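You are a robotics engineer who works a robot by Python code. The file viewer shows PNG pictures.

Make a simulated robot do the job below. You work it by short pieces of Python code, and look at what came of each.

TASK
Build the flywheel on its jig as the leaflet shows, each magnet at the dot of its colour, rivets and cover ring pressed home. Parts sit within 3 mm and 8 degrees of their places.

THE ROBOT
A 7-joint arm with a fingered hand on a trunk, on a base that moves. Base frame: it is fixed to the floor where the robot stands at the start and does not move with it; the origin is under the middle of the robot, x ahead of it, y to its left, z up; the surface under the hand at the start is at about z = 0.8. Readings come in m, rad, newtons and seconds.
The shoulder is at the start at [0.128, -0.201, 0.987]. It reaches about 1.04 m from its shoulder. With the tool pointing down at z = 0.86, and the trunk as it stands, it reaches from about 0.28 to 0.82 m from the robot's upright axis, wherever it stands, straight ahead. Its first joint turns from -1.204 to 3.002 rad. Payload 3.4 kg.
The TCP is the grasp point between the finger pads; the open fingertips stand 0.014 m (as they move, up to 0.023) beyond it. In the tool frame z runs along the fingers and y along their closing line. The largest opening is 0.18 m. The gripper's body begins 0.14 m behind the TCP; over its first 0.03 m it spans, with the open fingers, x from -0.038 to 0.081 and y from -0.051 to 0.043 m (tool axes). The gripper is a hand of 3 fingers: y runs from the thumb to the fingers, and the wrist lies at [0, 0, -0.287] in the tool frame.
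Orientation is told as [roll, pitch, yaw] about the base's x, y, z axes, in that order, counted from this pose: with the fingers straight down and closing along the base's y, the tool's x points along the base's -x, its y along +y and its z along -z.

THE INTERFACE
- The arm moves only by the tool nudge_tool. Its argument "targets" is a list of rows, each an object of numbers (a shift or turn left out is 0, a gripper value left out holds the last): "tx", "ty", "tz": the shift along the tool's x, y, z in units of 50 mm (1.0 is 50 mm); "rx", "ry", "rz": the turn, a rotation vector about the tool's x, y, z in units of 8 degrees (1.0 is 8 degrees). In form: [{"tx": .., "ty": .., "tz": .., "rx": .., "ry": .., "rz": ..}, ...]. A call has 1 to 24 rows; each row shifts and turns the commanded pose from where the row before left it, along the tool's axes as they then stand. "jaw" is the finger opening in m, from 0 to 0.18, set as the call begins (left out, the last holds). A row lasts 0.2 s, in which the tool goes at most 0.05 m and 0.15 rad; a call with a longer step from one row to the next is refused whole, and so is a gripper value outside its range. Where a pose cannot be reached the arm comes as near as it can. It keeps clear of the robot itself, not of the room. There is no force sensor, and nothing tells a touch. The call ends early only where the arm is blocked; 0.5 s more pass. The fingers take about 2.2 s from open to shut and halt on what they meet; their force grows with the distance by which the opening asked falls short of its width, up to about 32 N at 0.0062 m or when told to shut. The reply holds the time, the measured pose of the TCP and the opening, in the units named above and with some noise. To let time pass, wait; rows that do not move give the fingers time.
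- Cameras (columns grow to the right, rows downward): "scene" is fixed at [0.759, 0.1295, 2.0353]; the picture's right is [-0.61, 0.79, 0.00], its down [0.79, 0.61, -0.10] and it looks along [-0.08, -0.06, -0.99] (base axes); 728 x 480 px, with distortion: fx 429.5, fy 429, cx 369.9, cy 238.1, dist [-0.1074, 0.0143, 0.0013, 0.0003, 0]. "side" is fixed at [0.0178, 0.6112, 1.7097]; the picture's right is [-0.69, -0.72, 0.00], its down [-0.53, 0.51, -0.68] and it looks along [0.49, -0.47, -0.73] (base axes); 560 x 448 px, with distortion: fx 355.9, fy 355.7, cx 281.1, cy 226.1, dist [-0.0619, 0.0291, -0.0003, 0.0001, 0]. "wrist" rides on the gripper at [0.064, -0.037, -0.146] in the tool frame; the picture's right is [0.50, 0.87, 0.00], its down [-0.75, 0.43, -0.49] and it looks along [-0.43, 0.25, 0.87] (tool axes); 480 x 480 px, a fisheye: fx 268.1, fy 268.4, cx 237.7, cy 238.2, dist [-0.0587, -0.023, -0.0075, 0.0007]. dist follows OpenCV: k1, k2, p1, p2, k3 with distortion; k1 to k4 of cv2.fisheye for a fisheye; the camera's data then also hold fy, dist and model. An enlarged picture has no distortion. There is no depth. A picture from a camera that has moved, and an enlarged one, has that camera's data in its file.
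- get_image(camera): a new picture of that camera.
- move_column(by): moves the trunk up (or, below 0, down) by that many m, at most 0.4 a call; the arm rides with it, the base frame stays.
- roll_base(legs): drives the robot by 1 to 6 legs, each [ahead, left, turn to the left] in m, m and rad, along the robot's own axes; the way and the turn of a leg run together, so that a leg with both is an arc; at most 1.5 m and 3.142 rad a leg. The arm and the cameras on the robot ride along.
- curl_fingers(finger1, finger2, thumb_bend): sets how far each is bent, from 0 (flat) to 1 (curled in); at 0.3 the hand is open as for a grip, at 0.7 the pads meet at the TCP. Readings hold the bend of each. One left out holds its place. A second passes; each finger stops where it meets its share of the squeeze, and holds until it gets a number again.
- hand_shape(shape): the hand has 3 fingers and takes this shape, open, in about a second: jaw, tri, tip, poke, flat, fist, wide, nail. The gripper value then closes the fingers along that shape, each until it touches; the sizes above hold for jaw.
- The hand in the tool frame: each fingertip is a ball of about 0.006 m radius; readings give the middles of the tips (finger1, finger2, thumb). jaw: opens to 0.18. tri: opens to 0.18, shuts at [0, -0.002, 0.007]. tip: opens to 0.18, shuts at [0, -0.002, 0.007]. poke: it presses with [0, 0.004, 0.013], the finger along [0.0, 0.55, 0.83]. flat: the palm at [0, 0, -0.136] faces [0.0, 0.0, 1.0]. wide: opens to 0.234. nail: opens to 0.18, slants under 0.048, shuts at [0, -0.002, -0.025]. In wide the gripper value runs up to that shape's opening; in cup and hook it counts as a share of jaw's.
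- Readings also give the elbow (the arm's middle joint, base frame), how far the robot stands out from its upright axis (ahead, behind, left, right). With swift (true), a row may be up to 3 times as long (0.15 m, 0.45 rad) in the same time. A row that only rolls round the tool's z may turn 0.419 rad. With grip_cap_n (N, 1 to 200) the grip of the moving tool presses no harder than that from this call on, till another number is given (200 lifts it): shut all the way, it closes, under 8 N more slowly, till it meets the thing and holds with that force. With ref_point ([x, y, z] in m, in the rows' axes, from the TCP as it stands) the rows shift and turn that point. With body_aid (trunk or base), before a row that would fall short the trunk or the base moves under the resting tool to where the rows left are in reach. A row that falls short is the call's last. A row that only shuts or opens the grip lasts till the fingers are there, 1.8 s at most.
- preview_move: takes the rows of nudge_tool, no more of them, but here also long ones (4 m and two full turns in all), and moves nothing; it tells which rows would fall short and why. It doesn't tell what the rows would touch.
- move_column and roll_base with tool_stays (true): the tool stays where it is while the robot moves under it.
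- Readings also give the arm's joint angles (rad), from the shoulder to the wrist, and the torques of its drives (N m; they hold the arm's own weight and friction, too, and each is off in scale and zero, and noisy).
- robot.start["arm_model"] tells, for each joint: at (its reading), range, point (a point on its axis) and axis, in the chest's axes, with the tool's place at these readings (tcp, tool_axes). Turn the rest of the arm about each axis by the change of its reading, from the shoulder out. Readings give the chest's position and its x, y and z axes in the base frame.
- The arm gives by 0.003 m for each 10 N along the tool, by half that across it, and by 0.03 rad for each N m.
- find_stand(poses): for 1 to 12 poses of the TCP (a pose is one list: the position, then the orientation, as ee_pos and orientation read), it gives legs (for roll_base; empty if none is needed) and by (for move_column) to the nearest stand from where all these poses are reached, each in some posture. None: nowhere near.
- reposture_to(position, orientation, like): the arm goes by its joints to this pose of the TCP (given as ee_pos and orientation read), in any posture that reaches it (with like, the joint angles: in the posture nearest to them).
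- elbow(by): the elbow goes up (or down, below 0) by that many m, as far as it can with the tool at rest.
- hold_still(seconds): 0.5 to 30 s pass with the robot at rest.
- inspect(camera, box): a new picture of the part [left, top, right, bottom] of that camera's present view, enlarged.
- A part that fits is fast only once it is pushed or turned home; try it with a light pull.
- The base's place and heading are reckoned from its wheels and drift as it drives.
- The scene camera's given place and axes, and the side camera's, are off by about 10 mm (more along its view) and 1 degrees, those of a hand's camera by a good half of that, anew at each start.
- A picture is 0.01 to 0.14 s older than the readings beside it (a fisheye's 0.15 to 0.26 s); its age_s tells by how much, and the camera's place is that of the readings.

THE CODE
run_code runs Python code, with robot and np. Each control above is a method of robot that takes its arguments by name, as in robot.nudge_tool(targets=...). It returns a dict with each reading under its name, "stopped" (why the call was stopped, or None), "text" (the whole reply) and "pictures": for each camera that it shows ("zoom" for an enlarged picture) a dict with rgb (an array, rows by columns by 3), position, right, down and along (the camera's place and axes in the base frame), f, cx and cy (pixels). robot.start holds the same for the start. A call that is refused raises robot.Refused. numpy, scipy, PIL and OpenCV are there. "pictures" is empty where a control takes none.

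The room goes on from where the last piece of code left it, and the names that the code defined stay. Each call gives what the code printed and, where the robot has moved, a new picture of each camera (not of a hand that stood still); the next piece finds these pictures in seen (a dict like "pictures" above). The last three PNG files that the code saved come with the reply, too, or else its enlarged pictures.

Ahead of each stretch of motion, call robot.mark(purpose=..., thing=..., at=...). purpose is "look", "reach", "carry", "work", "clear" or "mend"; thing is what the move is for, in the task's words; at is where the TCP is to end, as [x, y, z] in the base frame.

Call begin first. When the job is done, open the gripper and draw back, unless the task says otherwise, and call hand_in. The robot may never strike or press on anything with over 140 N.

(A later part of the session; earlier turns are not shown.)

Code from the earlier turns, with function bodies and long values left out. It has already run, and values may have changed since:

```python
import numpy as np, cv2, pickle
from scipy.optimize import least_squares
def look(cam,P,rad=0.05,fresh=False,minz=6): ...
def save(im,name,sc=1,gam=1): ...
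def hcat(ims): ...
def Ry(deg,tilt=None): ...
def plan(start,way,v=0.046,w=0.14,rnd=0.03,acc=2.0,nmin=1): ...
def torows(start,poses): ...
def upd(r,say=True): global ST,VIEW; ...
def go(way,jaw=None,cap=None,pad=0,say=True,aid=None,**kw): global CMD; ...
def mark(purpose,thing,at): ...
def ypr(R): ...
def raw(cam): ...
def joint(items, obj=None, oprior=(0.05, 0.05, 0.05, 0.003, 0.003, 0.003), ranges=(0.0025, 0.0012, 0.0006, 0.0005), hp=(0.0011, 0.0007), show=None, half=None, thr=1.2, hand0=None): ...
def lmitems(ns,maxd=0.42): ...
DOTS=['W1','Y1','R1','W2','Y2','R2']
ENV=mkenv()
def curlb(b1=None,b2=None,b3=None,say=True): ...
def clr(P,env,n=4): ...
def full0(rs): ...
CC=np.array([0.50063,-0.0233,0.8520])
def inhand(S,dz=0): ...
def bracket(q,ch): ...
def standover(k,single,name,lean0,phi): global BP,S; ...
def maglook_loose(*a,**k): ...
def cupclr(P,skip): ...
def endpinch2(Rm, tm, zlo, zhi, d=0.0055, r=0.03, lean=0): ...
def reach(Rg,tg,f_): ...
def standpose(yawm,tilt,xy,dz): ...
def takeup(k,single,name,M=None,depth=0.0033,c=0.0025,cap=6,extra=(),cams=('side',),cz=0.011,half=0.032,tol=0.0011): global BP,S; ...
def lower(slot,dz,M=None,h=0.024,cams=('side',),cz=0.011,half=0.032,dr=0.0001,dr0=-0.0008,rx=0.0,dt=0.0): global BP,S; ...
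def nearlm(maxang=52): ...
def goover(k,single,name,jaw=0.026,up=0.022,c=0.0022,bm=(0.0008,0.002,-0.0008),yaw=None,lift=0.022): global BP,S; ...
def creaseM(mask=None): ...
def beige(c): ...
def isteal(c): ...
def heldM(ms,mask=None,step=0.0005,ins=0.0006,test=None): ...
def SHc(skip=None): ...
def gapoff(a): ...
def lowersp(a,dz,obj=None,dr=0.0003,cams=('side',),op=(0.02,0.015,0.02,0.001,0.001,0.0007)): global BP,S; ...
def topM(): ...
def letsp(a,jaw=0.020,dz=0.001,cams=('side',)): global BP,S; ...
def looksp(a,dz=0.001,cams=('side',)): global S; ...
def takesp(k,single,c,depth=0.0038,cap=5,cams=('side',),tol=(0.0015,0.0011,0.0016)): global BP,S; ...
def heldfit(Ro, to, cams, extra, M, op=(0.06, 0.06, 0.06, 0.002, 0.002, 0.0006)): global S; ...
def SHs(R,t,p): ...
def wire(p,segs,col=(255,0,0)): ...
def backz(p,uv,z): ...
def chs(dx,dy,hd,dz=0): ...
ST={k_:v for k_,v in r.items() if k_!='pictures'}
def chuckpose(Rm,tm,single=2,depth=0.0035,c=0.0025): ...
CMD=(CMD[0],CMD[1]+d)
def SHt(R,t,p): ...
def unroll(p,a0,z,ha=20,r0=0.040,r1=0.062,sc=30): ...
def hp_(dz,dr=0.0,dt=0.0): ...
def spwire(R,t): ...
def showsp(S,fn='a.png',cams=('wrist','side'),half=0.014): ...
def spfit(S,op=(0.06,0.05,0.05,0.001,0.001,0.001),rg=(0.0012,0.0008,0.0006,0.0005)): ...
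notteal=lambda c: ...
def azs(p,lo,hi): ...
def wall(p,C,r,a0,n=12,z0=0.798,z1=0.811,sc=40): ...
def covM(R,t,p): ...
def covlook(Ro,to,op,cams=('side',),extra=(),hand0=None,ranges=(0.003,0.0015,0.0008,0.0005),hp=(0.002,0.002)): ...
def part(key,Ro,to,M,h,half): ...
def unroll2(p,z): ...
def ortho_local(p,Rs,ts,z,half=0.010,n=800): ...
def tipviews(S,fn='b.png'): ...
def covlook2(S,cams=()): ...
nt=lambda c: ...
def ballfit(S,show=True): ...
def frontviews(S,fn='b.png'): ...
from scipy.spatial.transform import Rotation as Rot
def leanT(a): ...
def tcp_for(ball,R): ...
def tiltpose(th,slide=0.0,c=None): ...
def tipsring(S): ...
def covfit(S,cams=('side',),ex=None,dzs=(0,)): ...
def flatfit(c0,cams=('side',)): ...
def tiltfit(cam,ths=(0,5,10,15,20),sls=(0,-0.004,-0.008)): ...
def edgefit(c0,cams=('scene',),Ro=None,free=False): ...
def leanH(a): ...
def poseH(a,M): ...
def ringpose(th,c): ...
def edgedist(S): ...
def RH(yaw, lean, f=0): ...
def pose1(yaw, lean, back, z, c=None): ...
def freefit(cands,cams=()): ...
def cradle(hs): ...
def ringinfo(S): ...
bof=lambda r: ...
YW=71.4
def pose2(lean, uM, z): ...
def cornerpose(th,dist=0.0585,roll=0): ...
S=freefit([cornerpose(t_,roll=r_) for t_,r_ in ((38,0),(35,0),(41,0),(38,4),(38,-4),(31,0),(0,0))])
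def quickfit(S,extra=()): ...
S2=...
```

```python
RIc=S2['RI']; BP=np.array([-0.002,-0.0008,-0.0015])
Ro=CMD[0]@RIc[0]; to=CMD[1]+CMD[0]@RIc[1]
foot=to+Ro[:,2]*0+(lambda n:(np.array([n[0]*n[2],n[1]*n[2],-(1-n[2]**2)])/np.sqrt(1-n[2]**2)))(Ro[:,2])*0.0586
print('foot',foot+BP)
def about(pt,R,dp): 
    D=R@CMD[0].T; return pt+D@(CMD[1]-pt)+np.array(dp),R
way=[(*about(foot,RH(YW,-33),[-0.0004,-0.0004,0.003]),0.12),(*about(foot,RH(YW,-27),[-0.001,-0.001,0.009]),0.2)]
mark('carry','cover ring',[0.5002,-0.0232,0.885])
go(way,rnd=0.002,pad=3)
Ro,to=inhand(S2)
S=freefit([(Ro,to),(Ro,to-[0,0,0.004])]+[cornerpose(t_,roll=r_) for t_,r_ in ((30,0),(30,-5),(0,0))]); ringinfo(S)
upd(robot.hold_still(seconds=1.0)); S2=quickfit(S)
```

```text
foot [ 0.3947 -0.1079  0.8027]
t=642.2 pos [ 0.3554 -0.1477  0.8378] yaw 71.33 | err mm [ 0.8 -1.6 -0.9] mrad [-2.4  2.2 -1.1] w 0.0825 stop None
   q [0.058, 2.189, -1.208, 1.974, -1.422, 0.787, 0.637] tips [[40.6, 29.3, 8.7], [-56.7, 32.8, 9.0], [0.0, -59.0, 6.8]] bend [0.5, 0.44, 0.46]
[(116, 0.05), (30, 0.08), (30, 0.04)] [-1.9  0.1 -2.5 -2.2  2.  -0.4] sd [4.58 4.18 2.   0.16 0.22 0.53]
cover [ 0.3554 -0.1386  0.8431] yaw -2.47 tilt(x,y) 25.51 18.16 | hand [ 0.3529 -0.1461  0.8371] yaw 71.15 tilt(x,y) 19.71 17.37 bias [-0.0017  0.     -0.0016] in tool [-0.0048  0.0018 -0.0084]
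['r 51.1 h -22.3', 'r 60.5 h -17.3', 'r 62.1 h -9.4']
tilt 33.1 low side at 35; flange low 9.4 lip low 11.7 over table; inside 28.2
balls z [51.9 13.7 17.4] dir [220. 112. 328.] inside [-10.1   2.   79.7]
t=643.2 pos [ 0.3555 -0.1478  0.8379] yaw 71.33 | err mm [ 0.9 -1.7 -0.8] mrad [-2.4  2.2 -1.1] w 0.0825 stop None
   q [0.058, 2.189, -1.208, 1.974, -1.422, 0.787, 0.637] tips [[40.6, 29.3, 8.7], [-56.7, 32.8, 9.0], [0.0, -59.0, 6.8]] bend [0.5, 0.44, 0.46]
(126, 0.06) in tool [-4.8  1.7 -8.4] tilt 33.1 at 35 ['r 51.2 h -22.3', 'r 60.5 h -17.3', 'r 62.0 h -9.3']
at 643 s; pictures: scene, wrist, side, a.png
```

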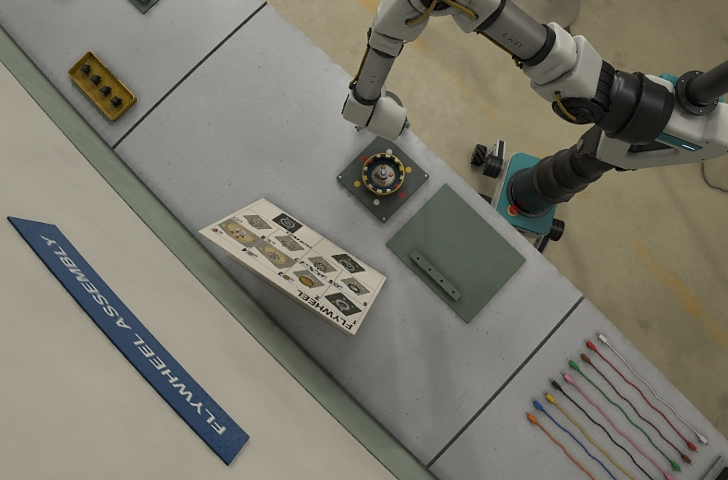

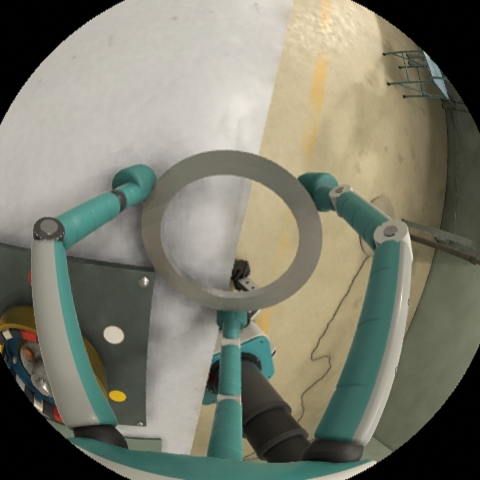

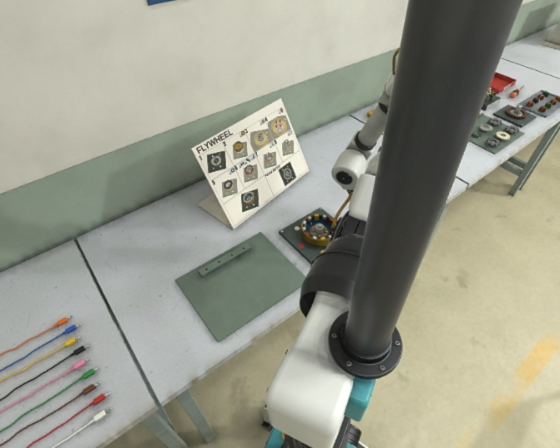

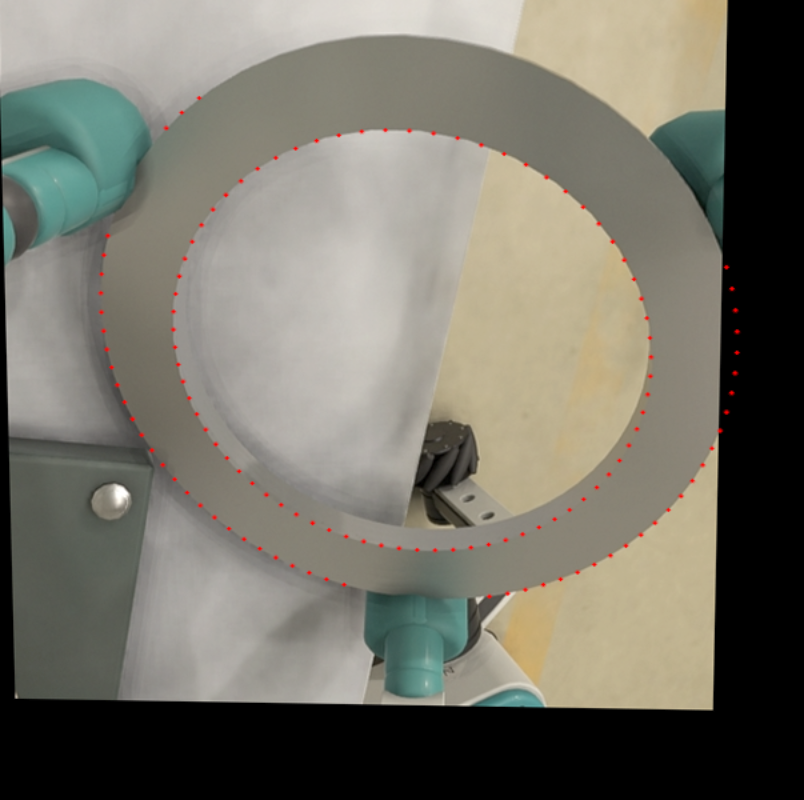

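```python
RIc=S['RI']; CT=np.array([0.5003,-0.0233,0.8553]); ZM=0.8537
def lidparts(R,t,RI=None,tips=None):
    RI=RIc if RI is None else RI; tips=np.array(ST['fingertips']) if tips is None else tips
    Ro,to=R@RI[0],t+R@RI[1]; n=Ro[:,2]; s=np.sqrt(1-n[2]**2); dn=np.array([n[0]*n[2],n[1]*n[2],-(1-n[2]**2)])/s; h=np.array([n[0],n[1],0])/s
    lip=to+dn*0.0464-n*0.0068; flat=lip-h*0.0464
    return dict(Ro=Ro,to=to,tilt=np.degrees(np.arcsin(s)),dirn=np.degrees(np.arctan2(n[1],n[0])),lip=lip,flat=flat,edge=to+dn*0.0586-n*0.0016,tp=tips@R.T+t)
def lidpose(RI=None,zf=0.8618,RT=0.066,zl=ZM+0.0006):
    def f(x):
        R=Rot.from_rotvec([x[0],x[1],0]).as_matrix()@Ry(YW); L=lidparts(R,x[2:5],RI); tp=L['tp']; e=tp[2,:2]-CC[:2]; r=np.linalg.norm(e); o=L['flat'][:2]-CT[:2]
        return [tp[0,2]-zf,tp[1,2]-zf,L['lip'][2]-zl,r-RT,np.cross(np.append(e/r,0),np.append(o,0))[2]]
    x=least_squares(f,[0.03,0.12,0.505,-0.026,0.865],x_scale=[.01,.01,.001,.001,.001]).x
    return x[2:5],Rot.from_rotvec([x[0],x[1],0]).as_matrix()@Ry(YW)
def lidshow(R,t,RI=None):
    L=lidparts(R,t,RI); print('ring tilt %.1f at %.0f'%(L['tilt'],L['dirn']),'lip z %.1f r %.1f'%((L['lip'][2]-ZM)*1000,np.linalg.norm(L['lip'][:2]-CT[:2])*1000),'edge z %.1f r %.1f'%((L['edge'][2]-ZM)*1000,np.linalg.norm(L['edge'][:2]-CT[:2])*1000),'flat off',np.round((L['flat']-CT)[:2]*1000,1),'balls r',np.round(np.linalg.norm(L['tp'][:,:2]-CC[:2],axis=1)*1000,1),'z',np.round(L['tp'][:,2],4))
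tL,RL=lidpose(); print(tL,ypr(RL@np.diag([-1,1,-1]))); lidshow(RL,tL)
BJ=np.array([-0.0012,0.0003,-0.0005])
hov=tL-BJ+[0,0,0.012]
Rm=Rot.from_matrix([CMD[0],RL]); from scipy.spatial.transform import Slerp
sl=Slerp([0,1],Rm)
way=[(CMD[1]+[0.002,0.002,0.012],sl(0.15).as_matrix(),0.2),(CMD[1]+[0.022,0.019,0.048],sl(0.6).as_matrix(),0.4),(hov+[-0.06,-0.05,0.014],sl(0.9).as_matrix(),0.45),(hov+[0,0,0.012],RL,0.4),(hov,RL,0.2)]
ps=plan(CMD,way,rnd=0.02,acc=4.0); print(len(ps))
env={k:ENV[k] for k in ('plate','cup','spindle','boss','wall')}
for R_,t_ in ps[::2]:
    P=full0([0.050,0.065,0.059])@R_.T+t_+BJ; a=np.linspace(0,2*np.pi,60); ring_=np.vstack([np.c_[r*np.cos(a),r*np.sin(a),np.full_like(a,z)] for r,z in ((0.0586,-0.0016),(0.0455,-0.0068))])@(R_@RIc[0]).T+t_+BJ+R_@RIc[1]
    print(np.round(t_,3),clr(P,env,1),clr(ring_,env,1),'min z %.4f'%P[:,2].min())
print(robot.preview_move(targets=torows(CMD,ps[::2]+[(RL,tL-BJ)]))['text'])
```

```text
[ 0.5077 -0.0304  0.8651] yaw 71.40 tilt(x,y) 9.55 -3.02
ring tilt 16.1 at -6 lip z 0.6 r 51.6 edge z 2.2 r 64.7 flat off [ 5.  -2.1] balls r [49.9 57.8 66. ] z [0.8618 0.8618 0.8481]
16
[ 0.355 -0.145  0.843] [(52.2, 'plate')] [(4.6, 'plate')] min z 0.8170
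[ 0.359 -0.142  0.856] [(51.7, 'plate')] [(20.0, 'plate')] min z 0.8300
[ 0.371 -0.132  0.876] [(53.8, 'plate')] [(46.1, 'plate')] min z 0.8512
[ 0.396 -0.115  0.888] [(54.1, 'plate')] [(25.7, 'cup')] min z 0.8634
[ 0.43  -0.093  0.89 ] [(27.4, 'cup')] [(17.8, 'cup')] min z 0.8660
[ 0.461 -0.071  0.891] [(9.4, 'cup')] [(19.4, 'cup')] min z 0.8672
[ 0.488 -0.048  0.89 ] [(6.5, 'cup')] [(18.9, 'cup')] min z 0.8665
[ 0.509 -0.031  0.885] [(4.3, 'cup')] [(14.1, 'cup')] min z 0.8615
every row is in reach
fingertips at the last pose, as now bent (base frame): [[0.468, -0.061, 0.862], [0.496, 0.032, 0.862], [0.563, -0.05, 0.848]]
at 643 s; pictures: scene, wrist, side
```

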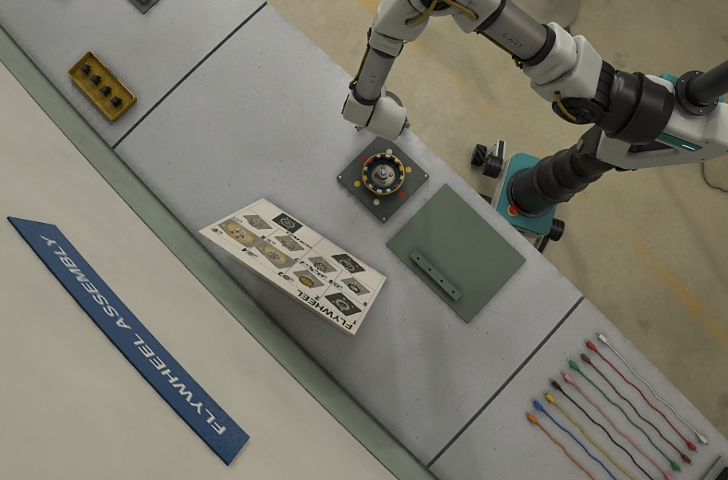

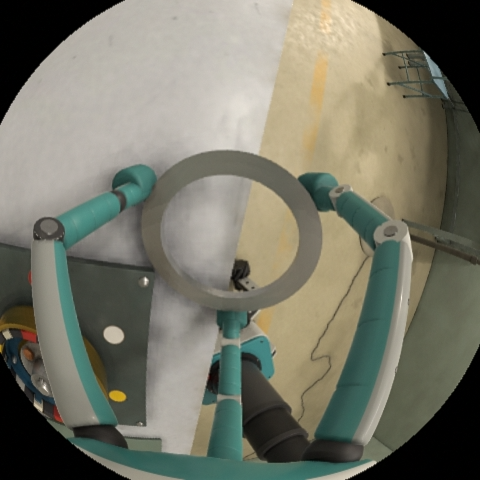

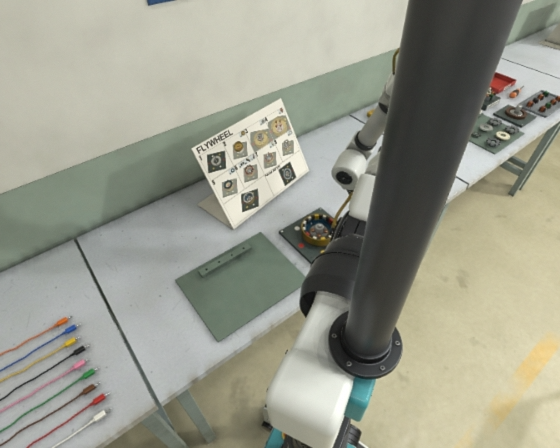

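```python
way=[(CMD[1]+[0.001,0.001,0.012],sl(0.15).as_matrix(),0.2),(CMD[1]+[0.022,0.019,0.052],sl(0.6).as_matrix(),0.4),(hov+[-0.06,-0.05,0.02],sl(0.9).as_matrix(),0.45),(hov+[0,0,0.018],RL,0.4),(hov,RL,0.2)]
mark('carry','cover ring',list(np.round(tL,4)))
go(way,rnd=0.02,acc=4.0,pad=3)
BP=BJ.copy()
def jigfit(cands,cams=('side',)):
    raw('wrist'); ex=lmitems(DOTS); best=[]; p=look('wrist',cands[0][1],0.08)
    S0=joint(ex,None,hp=(0.002,0.0015),hand0=CMD[1]+BP); h0=S0['hand'][1]
    for Ro,to in cands:
        S1=joint([(p,covM,'obj',0.0002)]+ex,(Ro,to),oprior=(0.08,0.08,0.002,0.003,0.003,0.004),hp=(0.002,0.0015),hand0=h0,ranges=(0.003,0.002,0.001,0.0005)); best.append((S1['fit'][0][0]*np.exp(-S1['fit'][0][1]/0.08),S1))
    S1=max(best,key=lambda x:x[0])[1]
    return covlook(*S1['obj'],(0.03,0.03,0.002,0.001,0.001,0.002),cams=cams,extra=ex,hand0=S1['hand'][1],ranges=(0.001,0.0005))
Ro,to=inhand(S)
S=jigfit([(Ro,to),(Ro,to+[0,0,-0.003]),(Ro,to+[0.001,0.001,0.002])])
lidshow(*S['hand'],S['RI'])
```

```text
t=647.3 pos [ 0.5105 -0.0326  0.8754] yaw 71.55 | err mm [ 1.6 -1.9 -2.2] mrad [2.3 2.8 2.5] w 0.0824 stop None
   q [0.258, 2.117, -1.044, 1.838, -1.004, 0.923, 0.326] tips [[40.6, 29.3, 8.7], [-56.7, 32.8, 9.0], [0.0, -59.0, 6.8]] bend [0.5, 0.44, 0.46]
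[(120, 0.04), (102, 0.08), (30, 0.06), (30, 0.05)] [-1.1 -1.2 -3.4 -1.6  2.4 -0.1] sd [2.43 2.14 2.   0.09 0.09 0.09]
cover [ 0.5098 -0.0263  0.8834] yaw -1.13 tilt(x,y) 16.08 -1.72 | hand [ 0.5087 -0.0308  0.875 ] yaw 71.33 tilt(x,y) 9.58 -3.04 bias [-0.0001 -0.0001 -0.0026] in tool [-0.0046  0.0019 -0.0082]
['r 50.8 h -22.2', 'r 60.6 h -17.2', 'r 62.3 h -8.9']
ring tilt 16.4 at -6 lip z 10.1 r 52.4 edge z 11.6 r 65.5 flat off [ 5.7 -2.6] balls r [49.5 57.4 67.1] z [0.8717 0.8717 0.858 ]
at 647 s; pictures: scene, wrist, side, a.png
```

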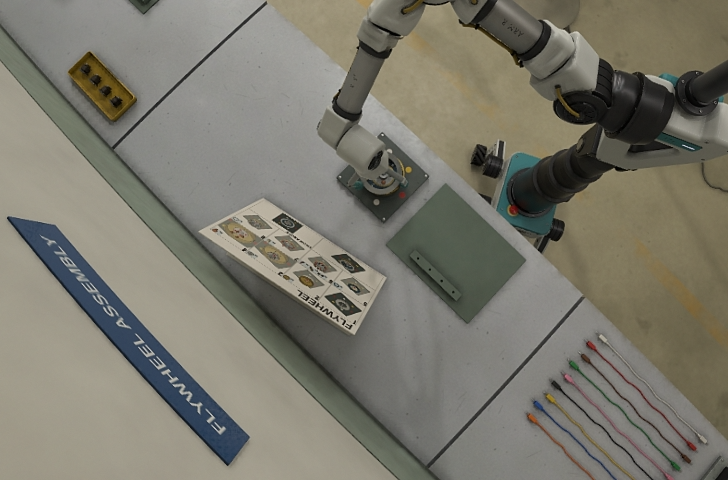

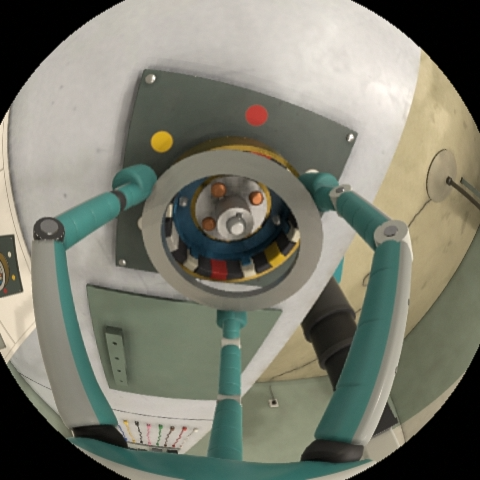

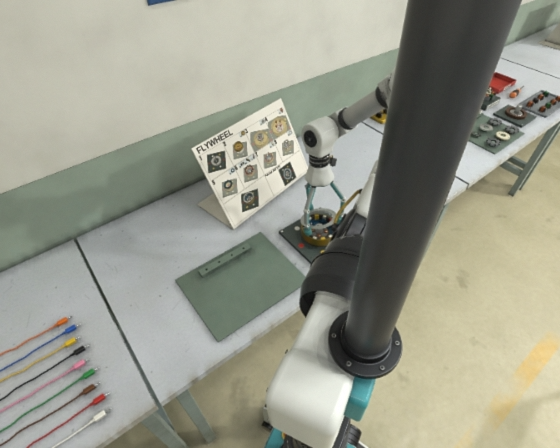

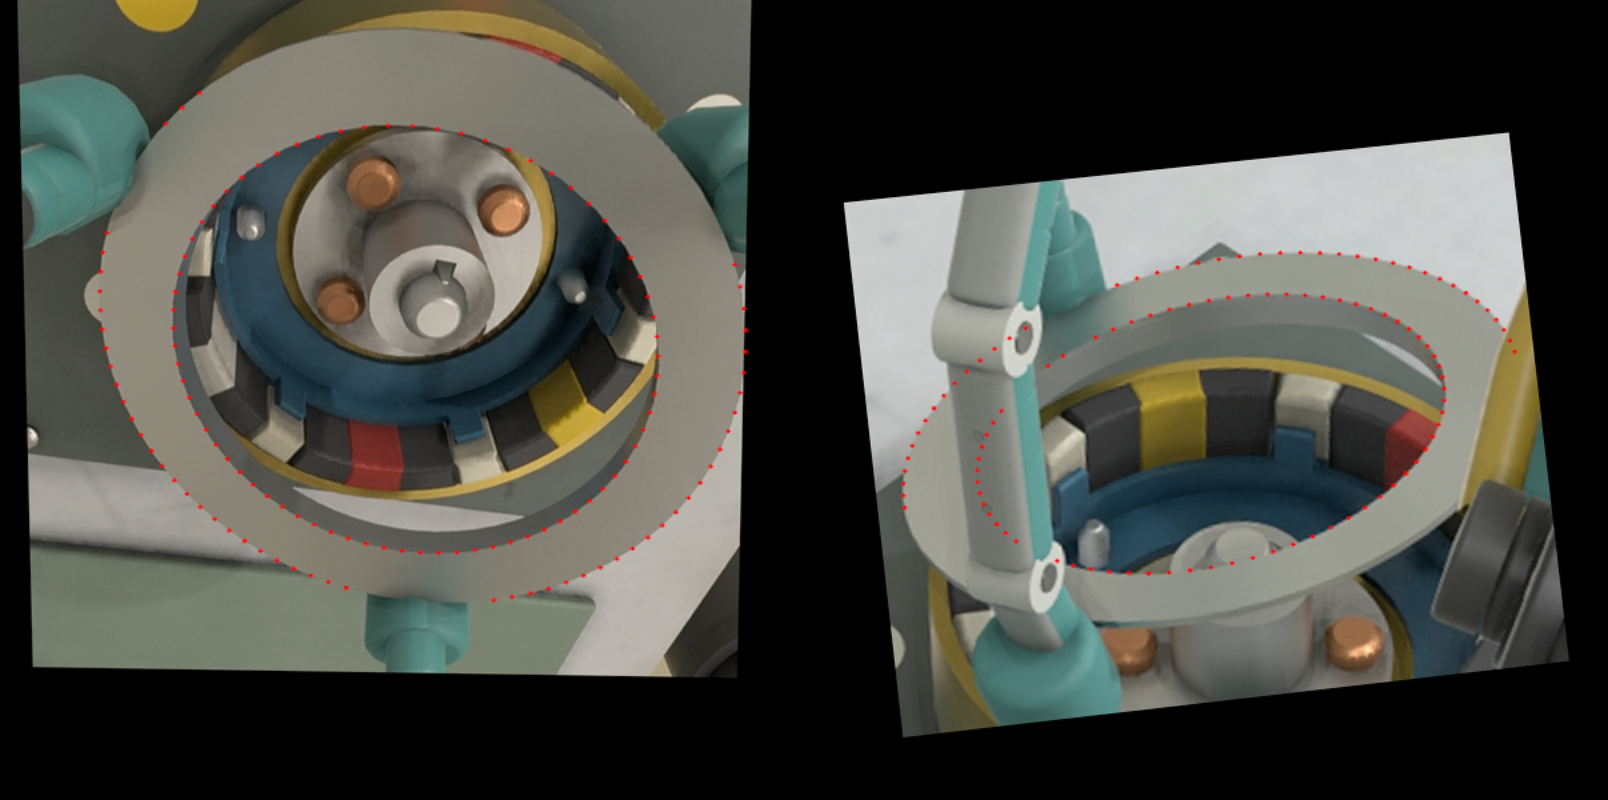

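```python
RIc=S['RI']; BP=S['hand'][1]-CMD[1]
e=np.array([np.cos(np.radians(338)),np.sin(np.radians(338)),0])
tgt=CMD[1]-e*0.001+[0,0,-0.0096]
go([(tgt,RL,0.09)],pad=3)
Ro,to=inhand(S)
S=jigfit([(Ro,to),(Ro,to+[0,0,0.0015])])
lidshow(*S['hand'],S['RI'])
```

```text
t=648.6 pos [ 0.5081 -0.0314  0.8668] yaw 71.55 | err mm [ 0.2 -1.1 -1.2] mrad [2.3 2.8 2.5] w 0.0824 stop None
   q [0.25, 2.101, -1.049, 1.838, -1.014, 0.906, 0.333] tips [[40.6, 29.3, 8.7], [-56.7, 32.8, 9.0], [0.0, -59.0, 6.8]] bend [0.5, 0.44, 0.46]
[(119, 0.05), (103, 0.12), (30, 0.08), (30, 0.06)] [-1.  -1.6 -3.7 -0.8  1.3 -0.8] sd [2.58 2.23 2.   0.09 0.09 0.09]
cover [ 0.5086 -0.0257  0.8741] yaw -1.05 tilt(x,y) 15.99 -1.78 | hand [ 0.5076 -0.0302  0.8657] yaw 71.31 tilt(x,y) 9.56 -3.06 bias [-0.0003  0.0002 -0.0023] in tool [-0.0045  0.002  -0.0082]
['r 50.8 h -22.1', 'r 60.6 h -17.2', 'r 62.3 h -8.9']
ring tilt 16.3 at -6 lip z 0.8 r 51.1 edge z 2.4 r 64.3 flat off [ 4.5 -2. ] balls r [49.8 58.1 65.9] z [0.8624 0.8624 0.8487]
at 649 s; pictures: scene, wrist, side, a.png
```

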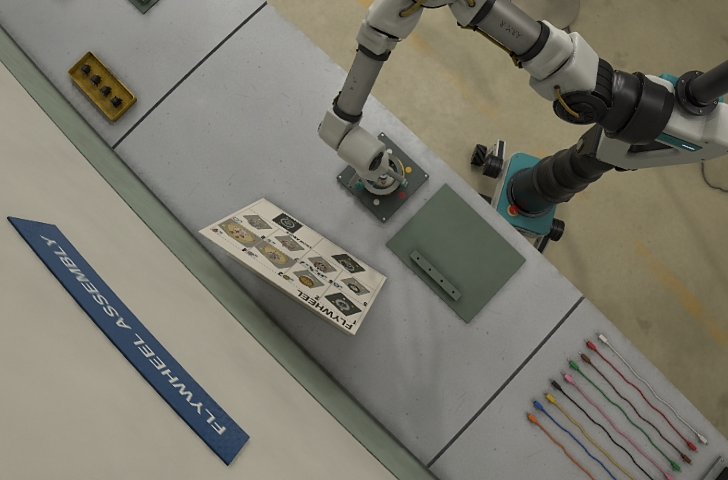

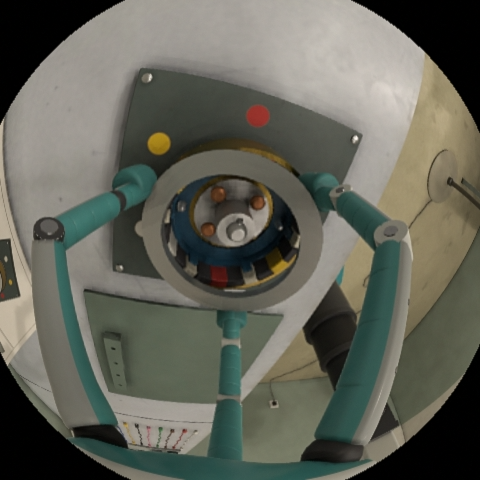

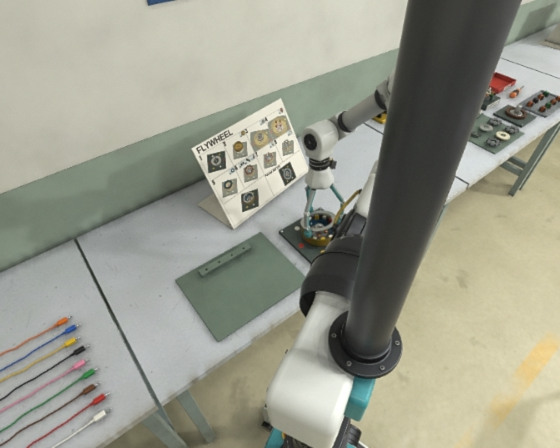

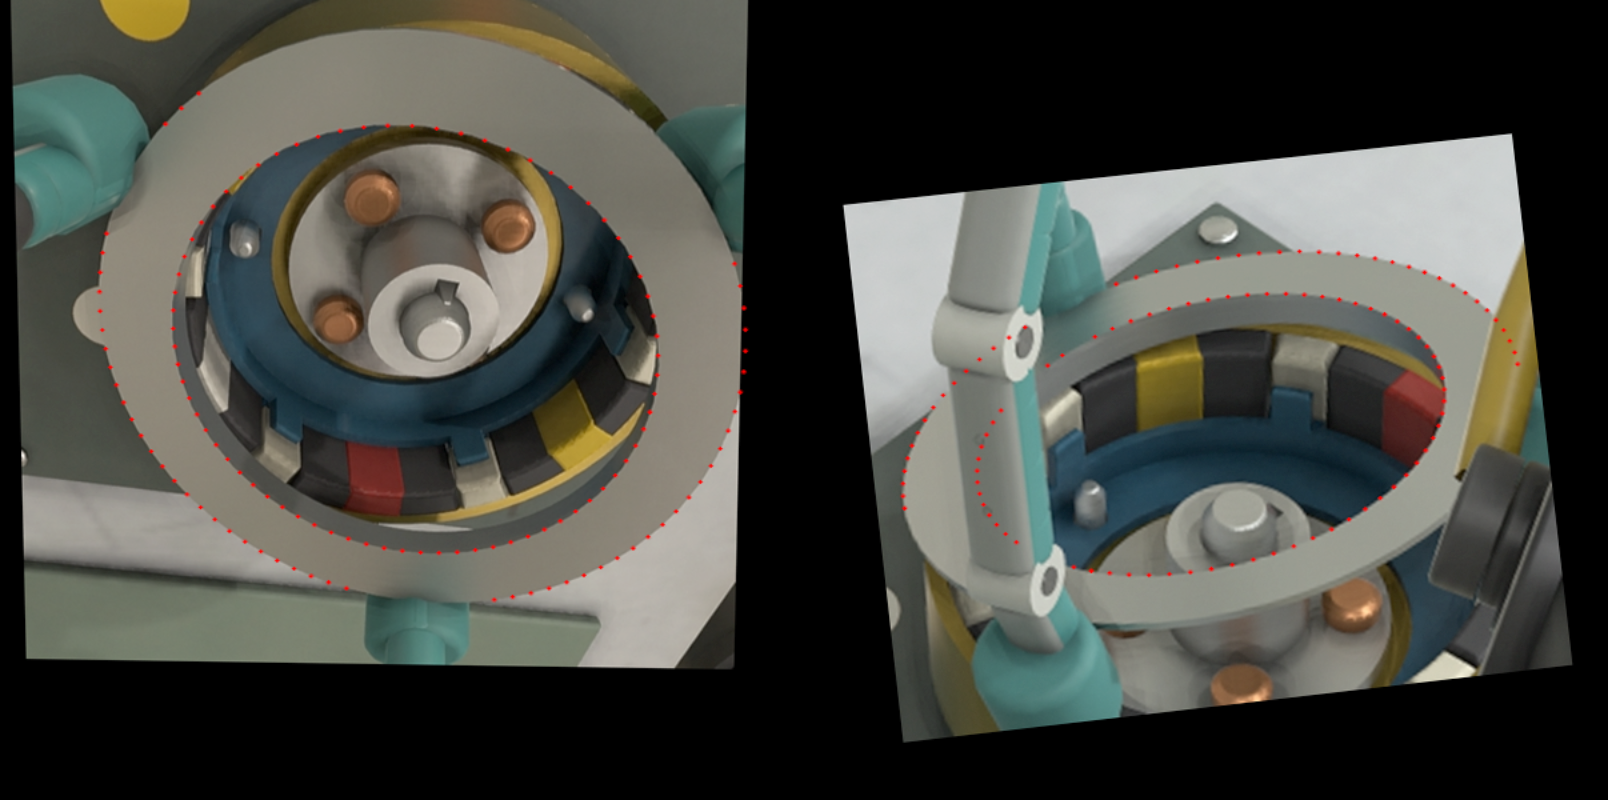

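```python
import inspect as _i
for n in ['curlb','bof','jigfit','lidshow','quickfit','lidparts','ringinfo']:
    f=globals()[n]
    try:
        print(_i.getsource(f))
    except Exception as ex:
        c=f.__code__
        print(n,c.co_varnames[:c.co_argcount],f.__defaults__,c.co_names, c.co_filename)
```

```text
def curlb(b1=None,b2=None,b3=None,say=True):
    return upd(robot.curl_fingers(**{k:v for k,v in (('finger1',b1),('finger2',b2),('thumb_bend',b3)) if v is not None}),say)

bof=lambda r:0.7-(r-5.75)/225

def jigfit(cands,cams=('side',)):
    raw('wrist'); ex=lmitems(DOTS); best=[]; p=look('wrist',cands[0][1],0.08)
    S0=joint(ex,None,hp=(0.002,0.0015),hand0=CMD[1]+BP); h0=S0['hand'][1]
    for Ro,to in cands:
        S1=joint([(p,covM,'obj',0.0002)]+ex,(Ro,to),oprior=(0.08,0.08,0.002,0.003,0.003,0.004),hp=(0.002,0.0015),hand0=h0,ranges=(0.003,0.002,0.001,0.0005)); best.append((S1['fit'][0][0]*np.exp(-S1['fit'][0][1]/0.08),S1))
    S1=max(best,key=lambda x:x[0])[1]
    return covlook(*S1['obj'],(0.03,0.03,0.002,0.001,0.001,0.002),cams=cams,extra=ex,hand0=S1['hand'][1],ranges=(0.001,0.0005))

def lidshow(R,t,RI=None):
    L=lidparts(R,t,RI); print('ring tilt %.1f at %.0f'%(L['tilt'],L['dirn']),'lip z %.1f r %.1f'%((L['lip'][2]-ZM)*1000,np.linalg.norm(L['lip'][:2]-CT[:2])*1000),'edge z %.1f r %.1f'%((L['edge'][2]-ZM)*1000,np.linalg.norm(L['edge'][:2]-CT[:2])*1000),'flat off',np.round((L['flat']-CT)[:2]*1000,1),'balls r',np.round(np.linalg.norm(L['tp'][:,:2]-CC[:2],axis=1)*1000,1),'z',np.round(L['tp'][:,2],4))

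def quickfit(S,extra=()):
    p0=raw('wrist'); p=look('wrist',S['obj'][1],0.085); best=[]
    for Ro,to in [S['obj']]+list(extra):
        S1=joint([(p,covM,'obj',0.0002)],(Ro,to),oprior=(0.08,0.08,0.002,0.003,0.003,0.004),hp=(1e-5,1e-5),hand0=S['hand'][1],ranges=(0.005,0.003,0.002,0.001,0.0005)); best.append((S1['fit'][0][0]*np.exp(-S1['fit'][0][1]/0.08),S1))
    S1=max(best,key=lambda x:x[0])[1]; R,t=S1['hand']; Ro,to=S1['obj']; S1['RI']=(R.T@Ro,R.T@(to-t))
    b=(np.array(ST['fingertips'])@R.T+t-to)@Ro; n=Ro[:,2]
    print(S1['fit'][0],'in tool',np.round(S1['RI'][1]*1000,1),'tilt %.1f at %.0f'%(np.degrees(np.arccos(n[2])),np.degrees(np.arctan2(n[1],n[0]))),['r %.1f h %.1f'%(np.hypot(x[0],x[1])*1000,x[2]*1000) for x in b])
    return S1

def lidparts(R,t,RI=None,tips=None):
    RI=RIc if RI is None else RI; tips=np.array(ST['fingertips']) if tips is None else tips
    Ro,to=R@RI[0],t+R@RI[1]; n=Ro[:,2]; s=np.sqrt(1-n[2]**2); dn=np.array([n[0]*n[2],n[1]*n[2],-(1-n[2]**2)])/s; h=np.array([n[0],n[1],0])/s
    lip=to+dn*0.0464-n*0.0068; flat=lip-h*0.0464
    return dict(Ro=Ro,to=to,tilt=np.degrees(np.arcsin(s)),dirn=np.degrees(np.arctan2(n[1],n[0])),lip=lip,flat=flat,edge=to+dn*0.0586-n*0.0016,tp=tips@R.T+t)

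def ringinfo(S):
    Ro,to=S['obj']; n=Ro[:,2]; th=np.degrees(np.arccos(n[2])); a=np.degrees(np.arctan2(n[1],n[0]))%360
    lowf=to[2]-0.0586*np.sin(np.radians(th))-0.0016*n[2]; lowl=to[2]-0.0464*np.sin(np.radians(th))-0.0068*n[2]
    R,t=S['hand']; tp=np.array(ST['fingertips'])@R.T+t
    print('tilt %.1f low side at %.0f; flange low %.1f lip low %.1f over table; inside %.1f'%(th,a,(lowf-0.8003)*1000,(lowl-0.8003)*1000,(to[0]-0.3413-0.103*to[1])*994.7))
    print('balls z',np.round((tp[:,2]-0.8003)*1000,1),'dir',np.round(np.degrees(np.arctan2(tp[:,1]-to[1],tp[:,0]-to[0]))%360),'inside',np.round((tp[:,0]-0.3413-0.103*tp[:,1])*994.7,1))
at 649 s; pictures: none, as the robot has not moved
```

```python
p=raw('wrist')
a=look('wrist',np.array([0.505,-0.024,0.86]),0.085)
b=look('side',np.array([0.505,-0.024,0.86]),0.10)
print(type(a), a.keys() if hasattr(a,'keys') else None)
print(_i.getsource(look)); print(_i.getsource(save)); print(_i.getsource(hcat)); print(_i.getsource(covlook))
save(hcat([a['rgb'],b['rgb']]),'a.png') if False else None
```

```text
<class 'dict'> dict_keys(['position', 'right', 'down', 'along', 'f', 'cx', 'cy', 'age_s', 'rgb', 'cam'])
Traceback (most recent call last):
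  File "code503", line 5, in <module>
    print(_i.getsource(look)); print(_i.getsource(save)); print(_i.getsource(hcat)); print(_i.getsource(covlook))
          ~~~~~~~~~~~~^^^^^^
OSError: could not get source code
at 649 s; pictures: 3748_zoom.png, 3749_zoom.png
```

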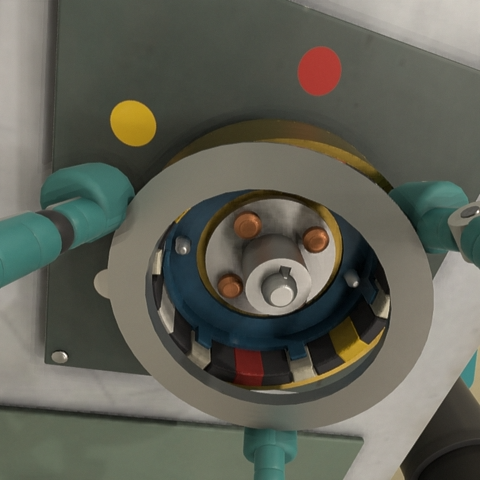

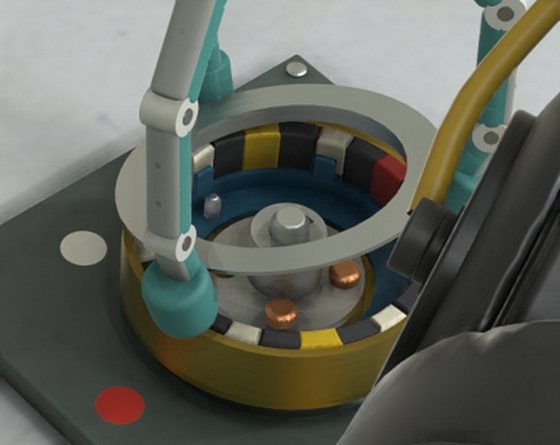

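```python
mark('carry','cover ring',[0.508,-0.030,0.866])
curlb(bof(54),bof(65.5),None)
print(ST['fingertips'])
S=quickfit(S); lidshow(*S['hand'],S['RI'])
a=look('wrist',np.array([0.505,-0.024,0.86]),0.085)
b=look('side',np.array([0.505,-0.024,0.86]),0.10)
```

```text
t=650.1 pos [ 0.5081 -0.0313  0.8669] yaw 71.55 | err mm [ 0.2 -1.  -1.1] mrad [2.3 2.8 2.5] w 0.0857 stop None
   q [0.25, 2.101, -1.049, 1.838, -1.014, 0.906, 0.333] tips [[44.8, 31.4, 7.8], [-57.6, 33.7, 7.9], [0.0, -59.0, 6.8]] bend [0.48, 0.43, 0.47]
[[0.0448, 0.0314, 0.0078], [-0.0576, 0.0337, 0.0079], [0.0, -0.059, 0.0068]]
(124, 0.04) in tool [-3.6  3.  -3.9] tilt 12.4 at 8 ['r 54.9 h -16.5', 'r 62.8 h -7.3', 'r 62.2 h -9.9']
ring tilt 12.4 at 8 lip z -0.3 r 49.9 edge z 2.2 r 62.9 flat off [ 3.8 -3.1] balls r [54.4 59.2 65.8] z [0.8637 0.8637 0.8486]
at 650 s; pictures: scene, wrist, side, 3752_zoom.png, 3753_zoom.png, 3754_zoom.png
```

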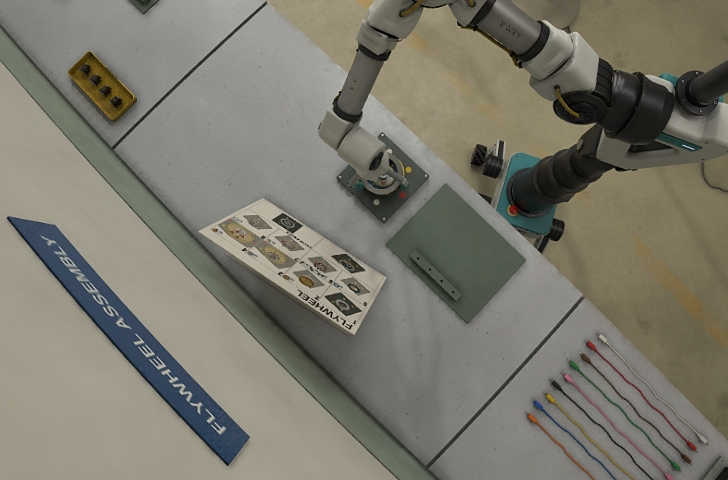

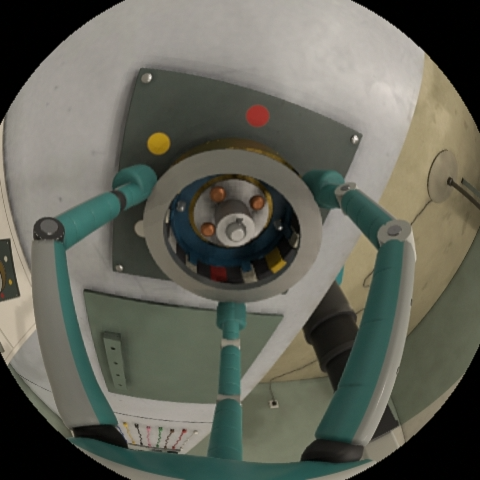

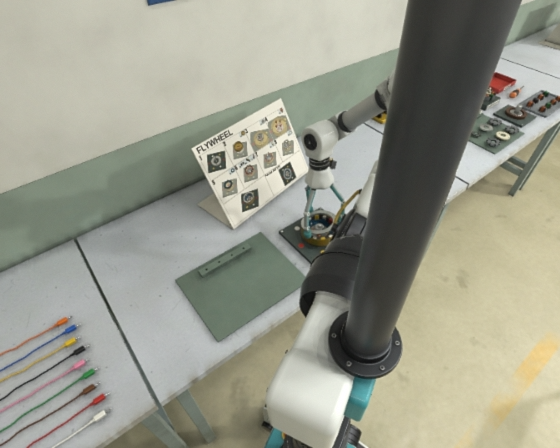

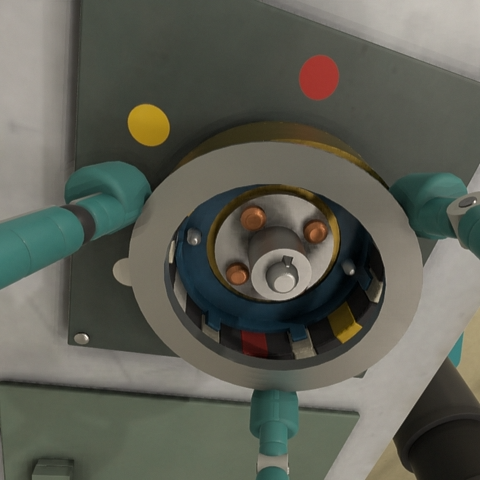

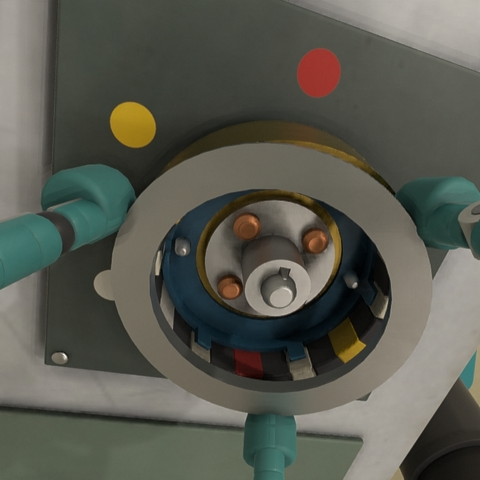

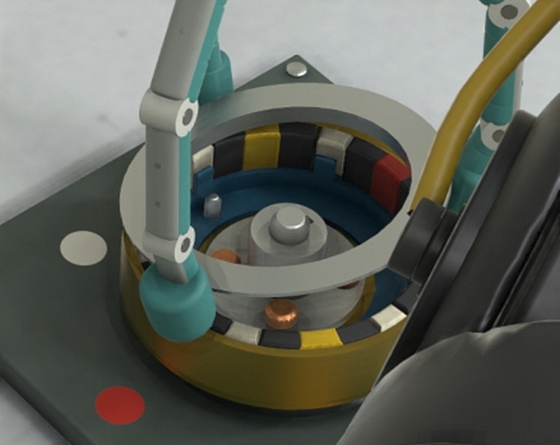

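```python
curlb(bof(59),bof(66.5),None)
S=quickfit(S); lidshow(*S['hand'],S['RI'])
a=look('wrist',np.array([0.505,-0.024,0.86]),0.085)
b=look('side',np.array([0.505,-0.024,0.86]),0.10)
```

```text
t=651.6 pos [ 0.5081 -0.0314  0.8669] yaw 71.55 | err mm [ 0.2 -1.1 -1.1] mrad [2.3 2.8 2.5] w 0.0888 stop None
   q [0.25, 2.101, -1.049, 1.838, -1.014, 0.906, 0.333] tips [[49.2, 33.6, 8.6], [-58.8, 34.7, 7.5], [0.0, -59.0, 6.8]] bend [0.47, 0.43, 0.47]
(124, 0.05) in tool [-2.4  3.7 -1.3] tilt 8.7 at -12 ['r 59.7 h -9.9', 'r 64.6 h -7.1', 'r 62.5 h -9.8']
ring tilt 8.7 at -12 lip z 0.1 r 50.4 edge z 3.4 r 63.2 flat off [ 3.4 -3.2] balls r [59.4 60.7 65.8] z [0.8633 0.8643 0.8486]
at 652 s; pictures: scene, wrist, side, 3758_zoom.png, 3759_zoom.png, 3760_zoom.png
```

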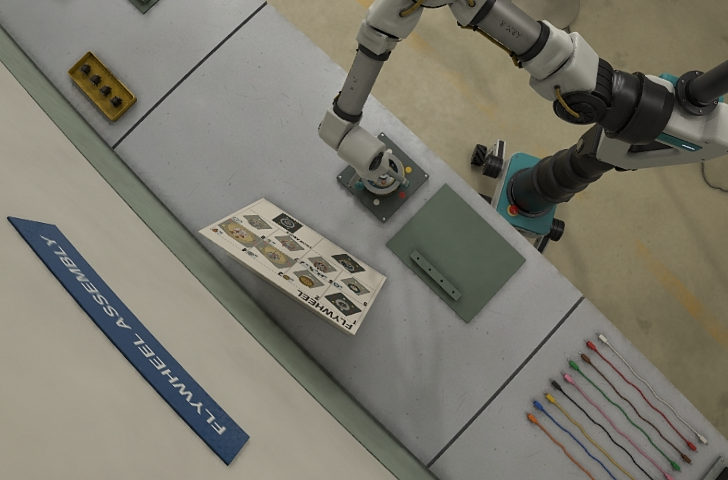

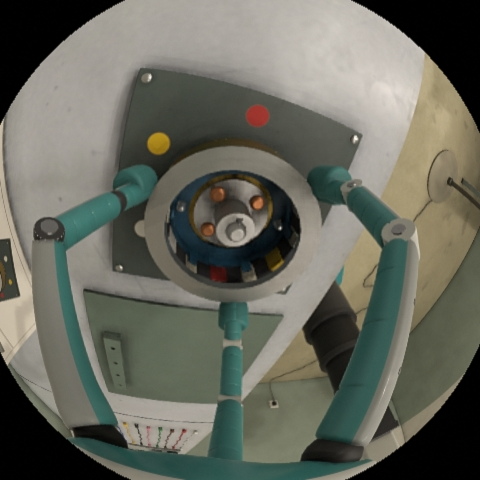

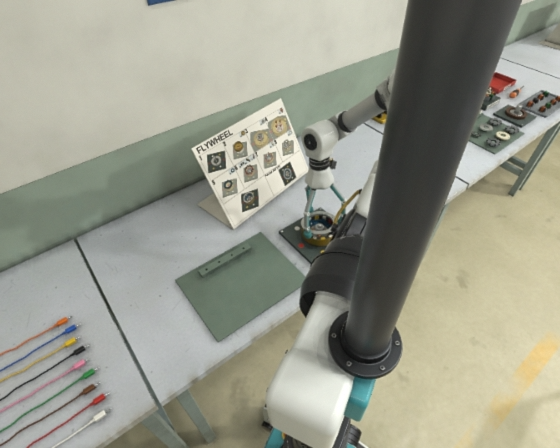

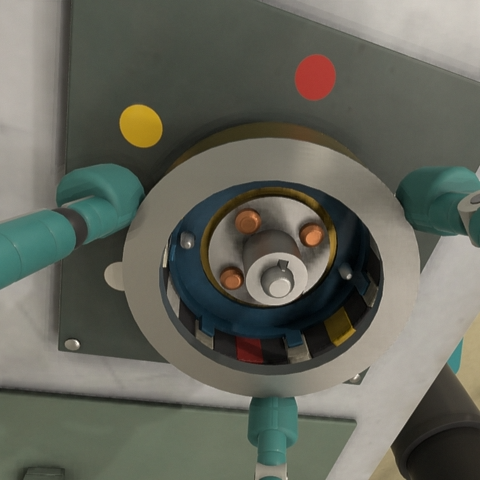

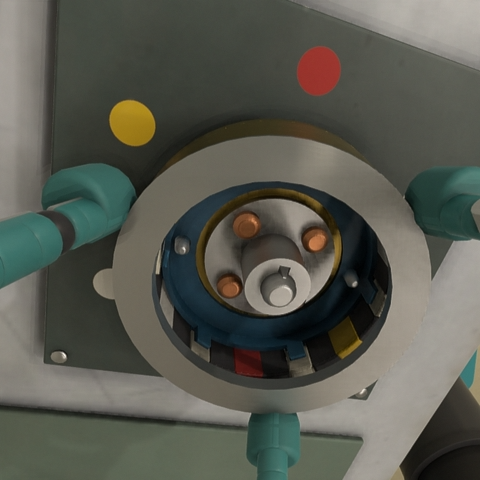

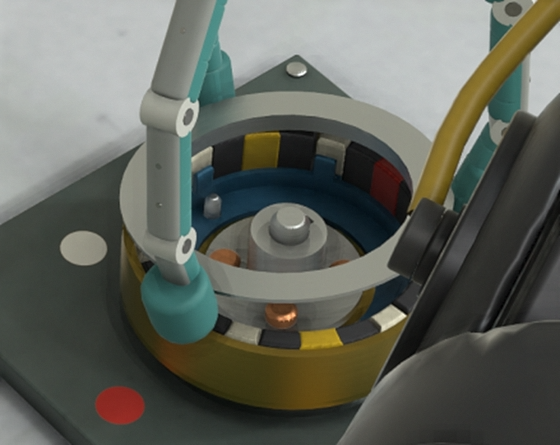

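```python
curlb(bof(64),bof(70),None)
S=quickfit(S,extra=[(np.eye(3),np.array([CT[0]+0.0035,CT[1]-0.003,ZM+0.0068]))]); lidshow(*S['hand'],S['RI'])
print(S['obj'][1]-CT)
a=look('wrist',np.array([0.505,-0.024,0.86]),0.085)
b=look('side',np.array([0.505,-0.024,0.86]),0.10)
```

```text
t=652.6 pos [ 0.5082 -0.0314  0.8671] yaw 71.55 | err mm [ 0.3 -1.1 -0.9] mrad [2.3 2.8 2.5] w 0.0924 stop None
   q [0.25, 2.101, -1.049, 1.836, -1.014, 0.906, 0.333] tips [[55.8, 33.5, 6.7], [-61.8, 35.9, 7.4], [0.4, -57.1, 6.8]] bend [0.44, 0.41, 0.47]
(134, 0.04) in tool [-4.1  6.2 11.8] tilt 0.0 at 130 ['r 65.3 h 10.0', 'r 64.4 h 9.5', 'r 63.3 h -6.3']
ring tilt 0.0 at 130 lip z -5.3 r 45.5 edge z -0.1 r 57.7 flat off [ 0.9 -0.4] balls r [65.2 63.9 64. ] z [0.8651 0.8646 0.8489]
[ 0.0009 -0.0004 -0.0001]
at 653 s; pictures: scene, wrist, side, 3764_zoom.png, 3765_zoom.png, 3766_zoom.png
```

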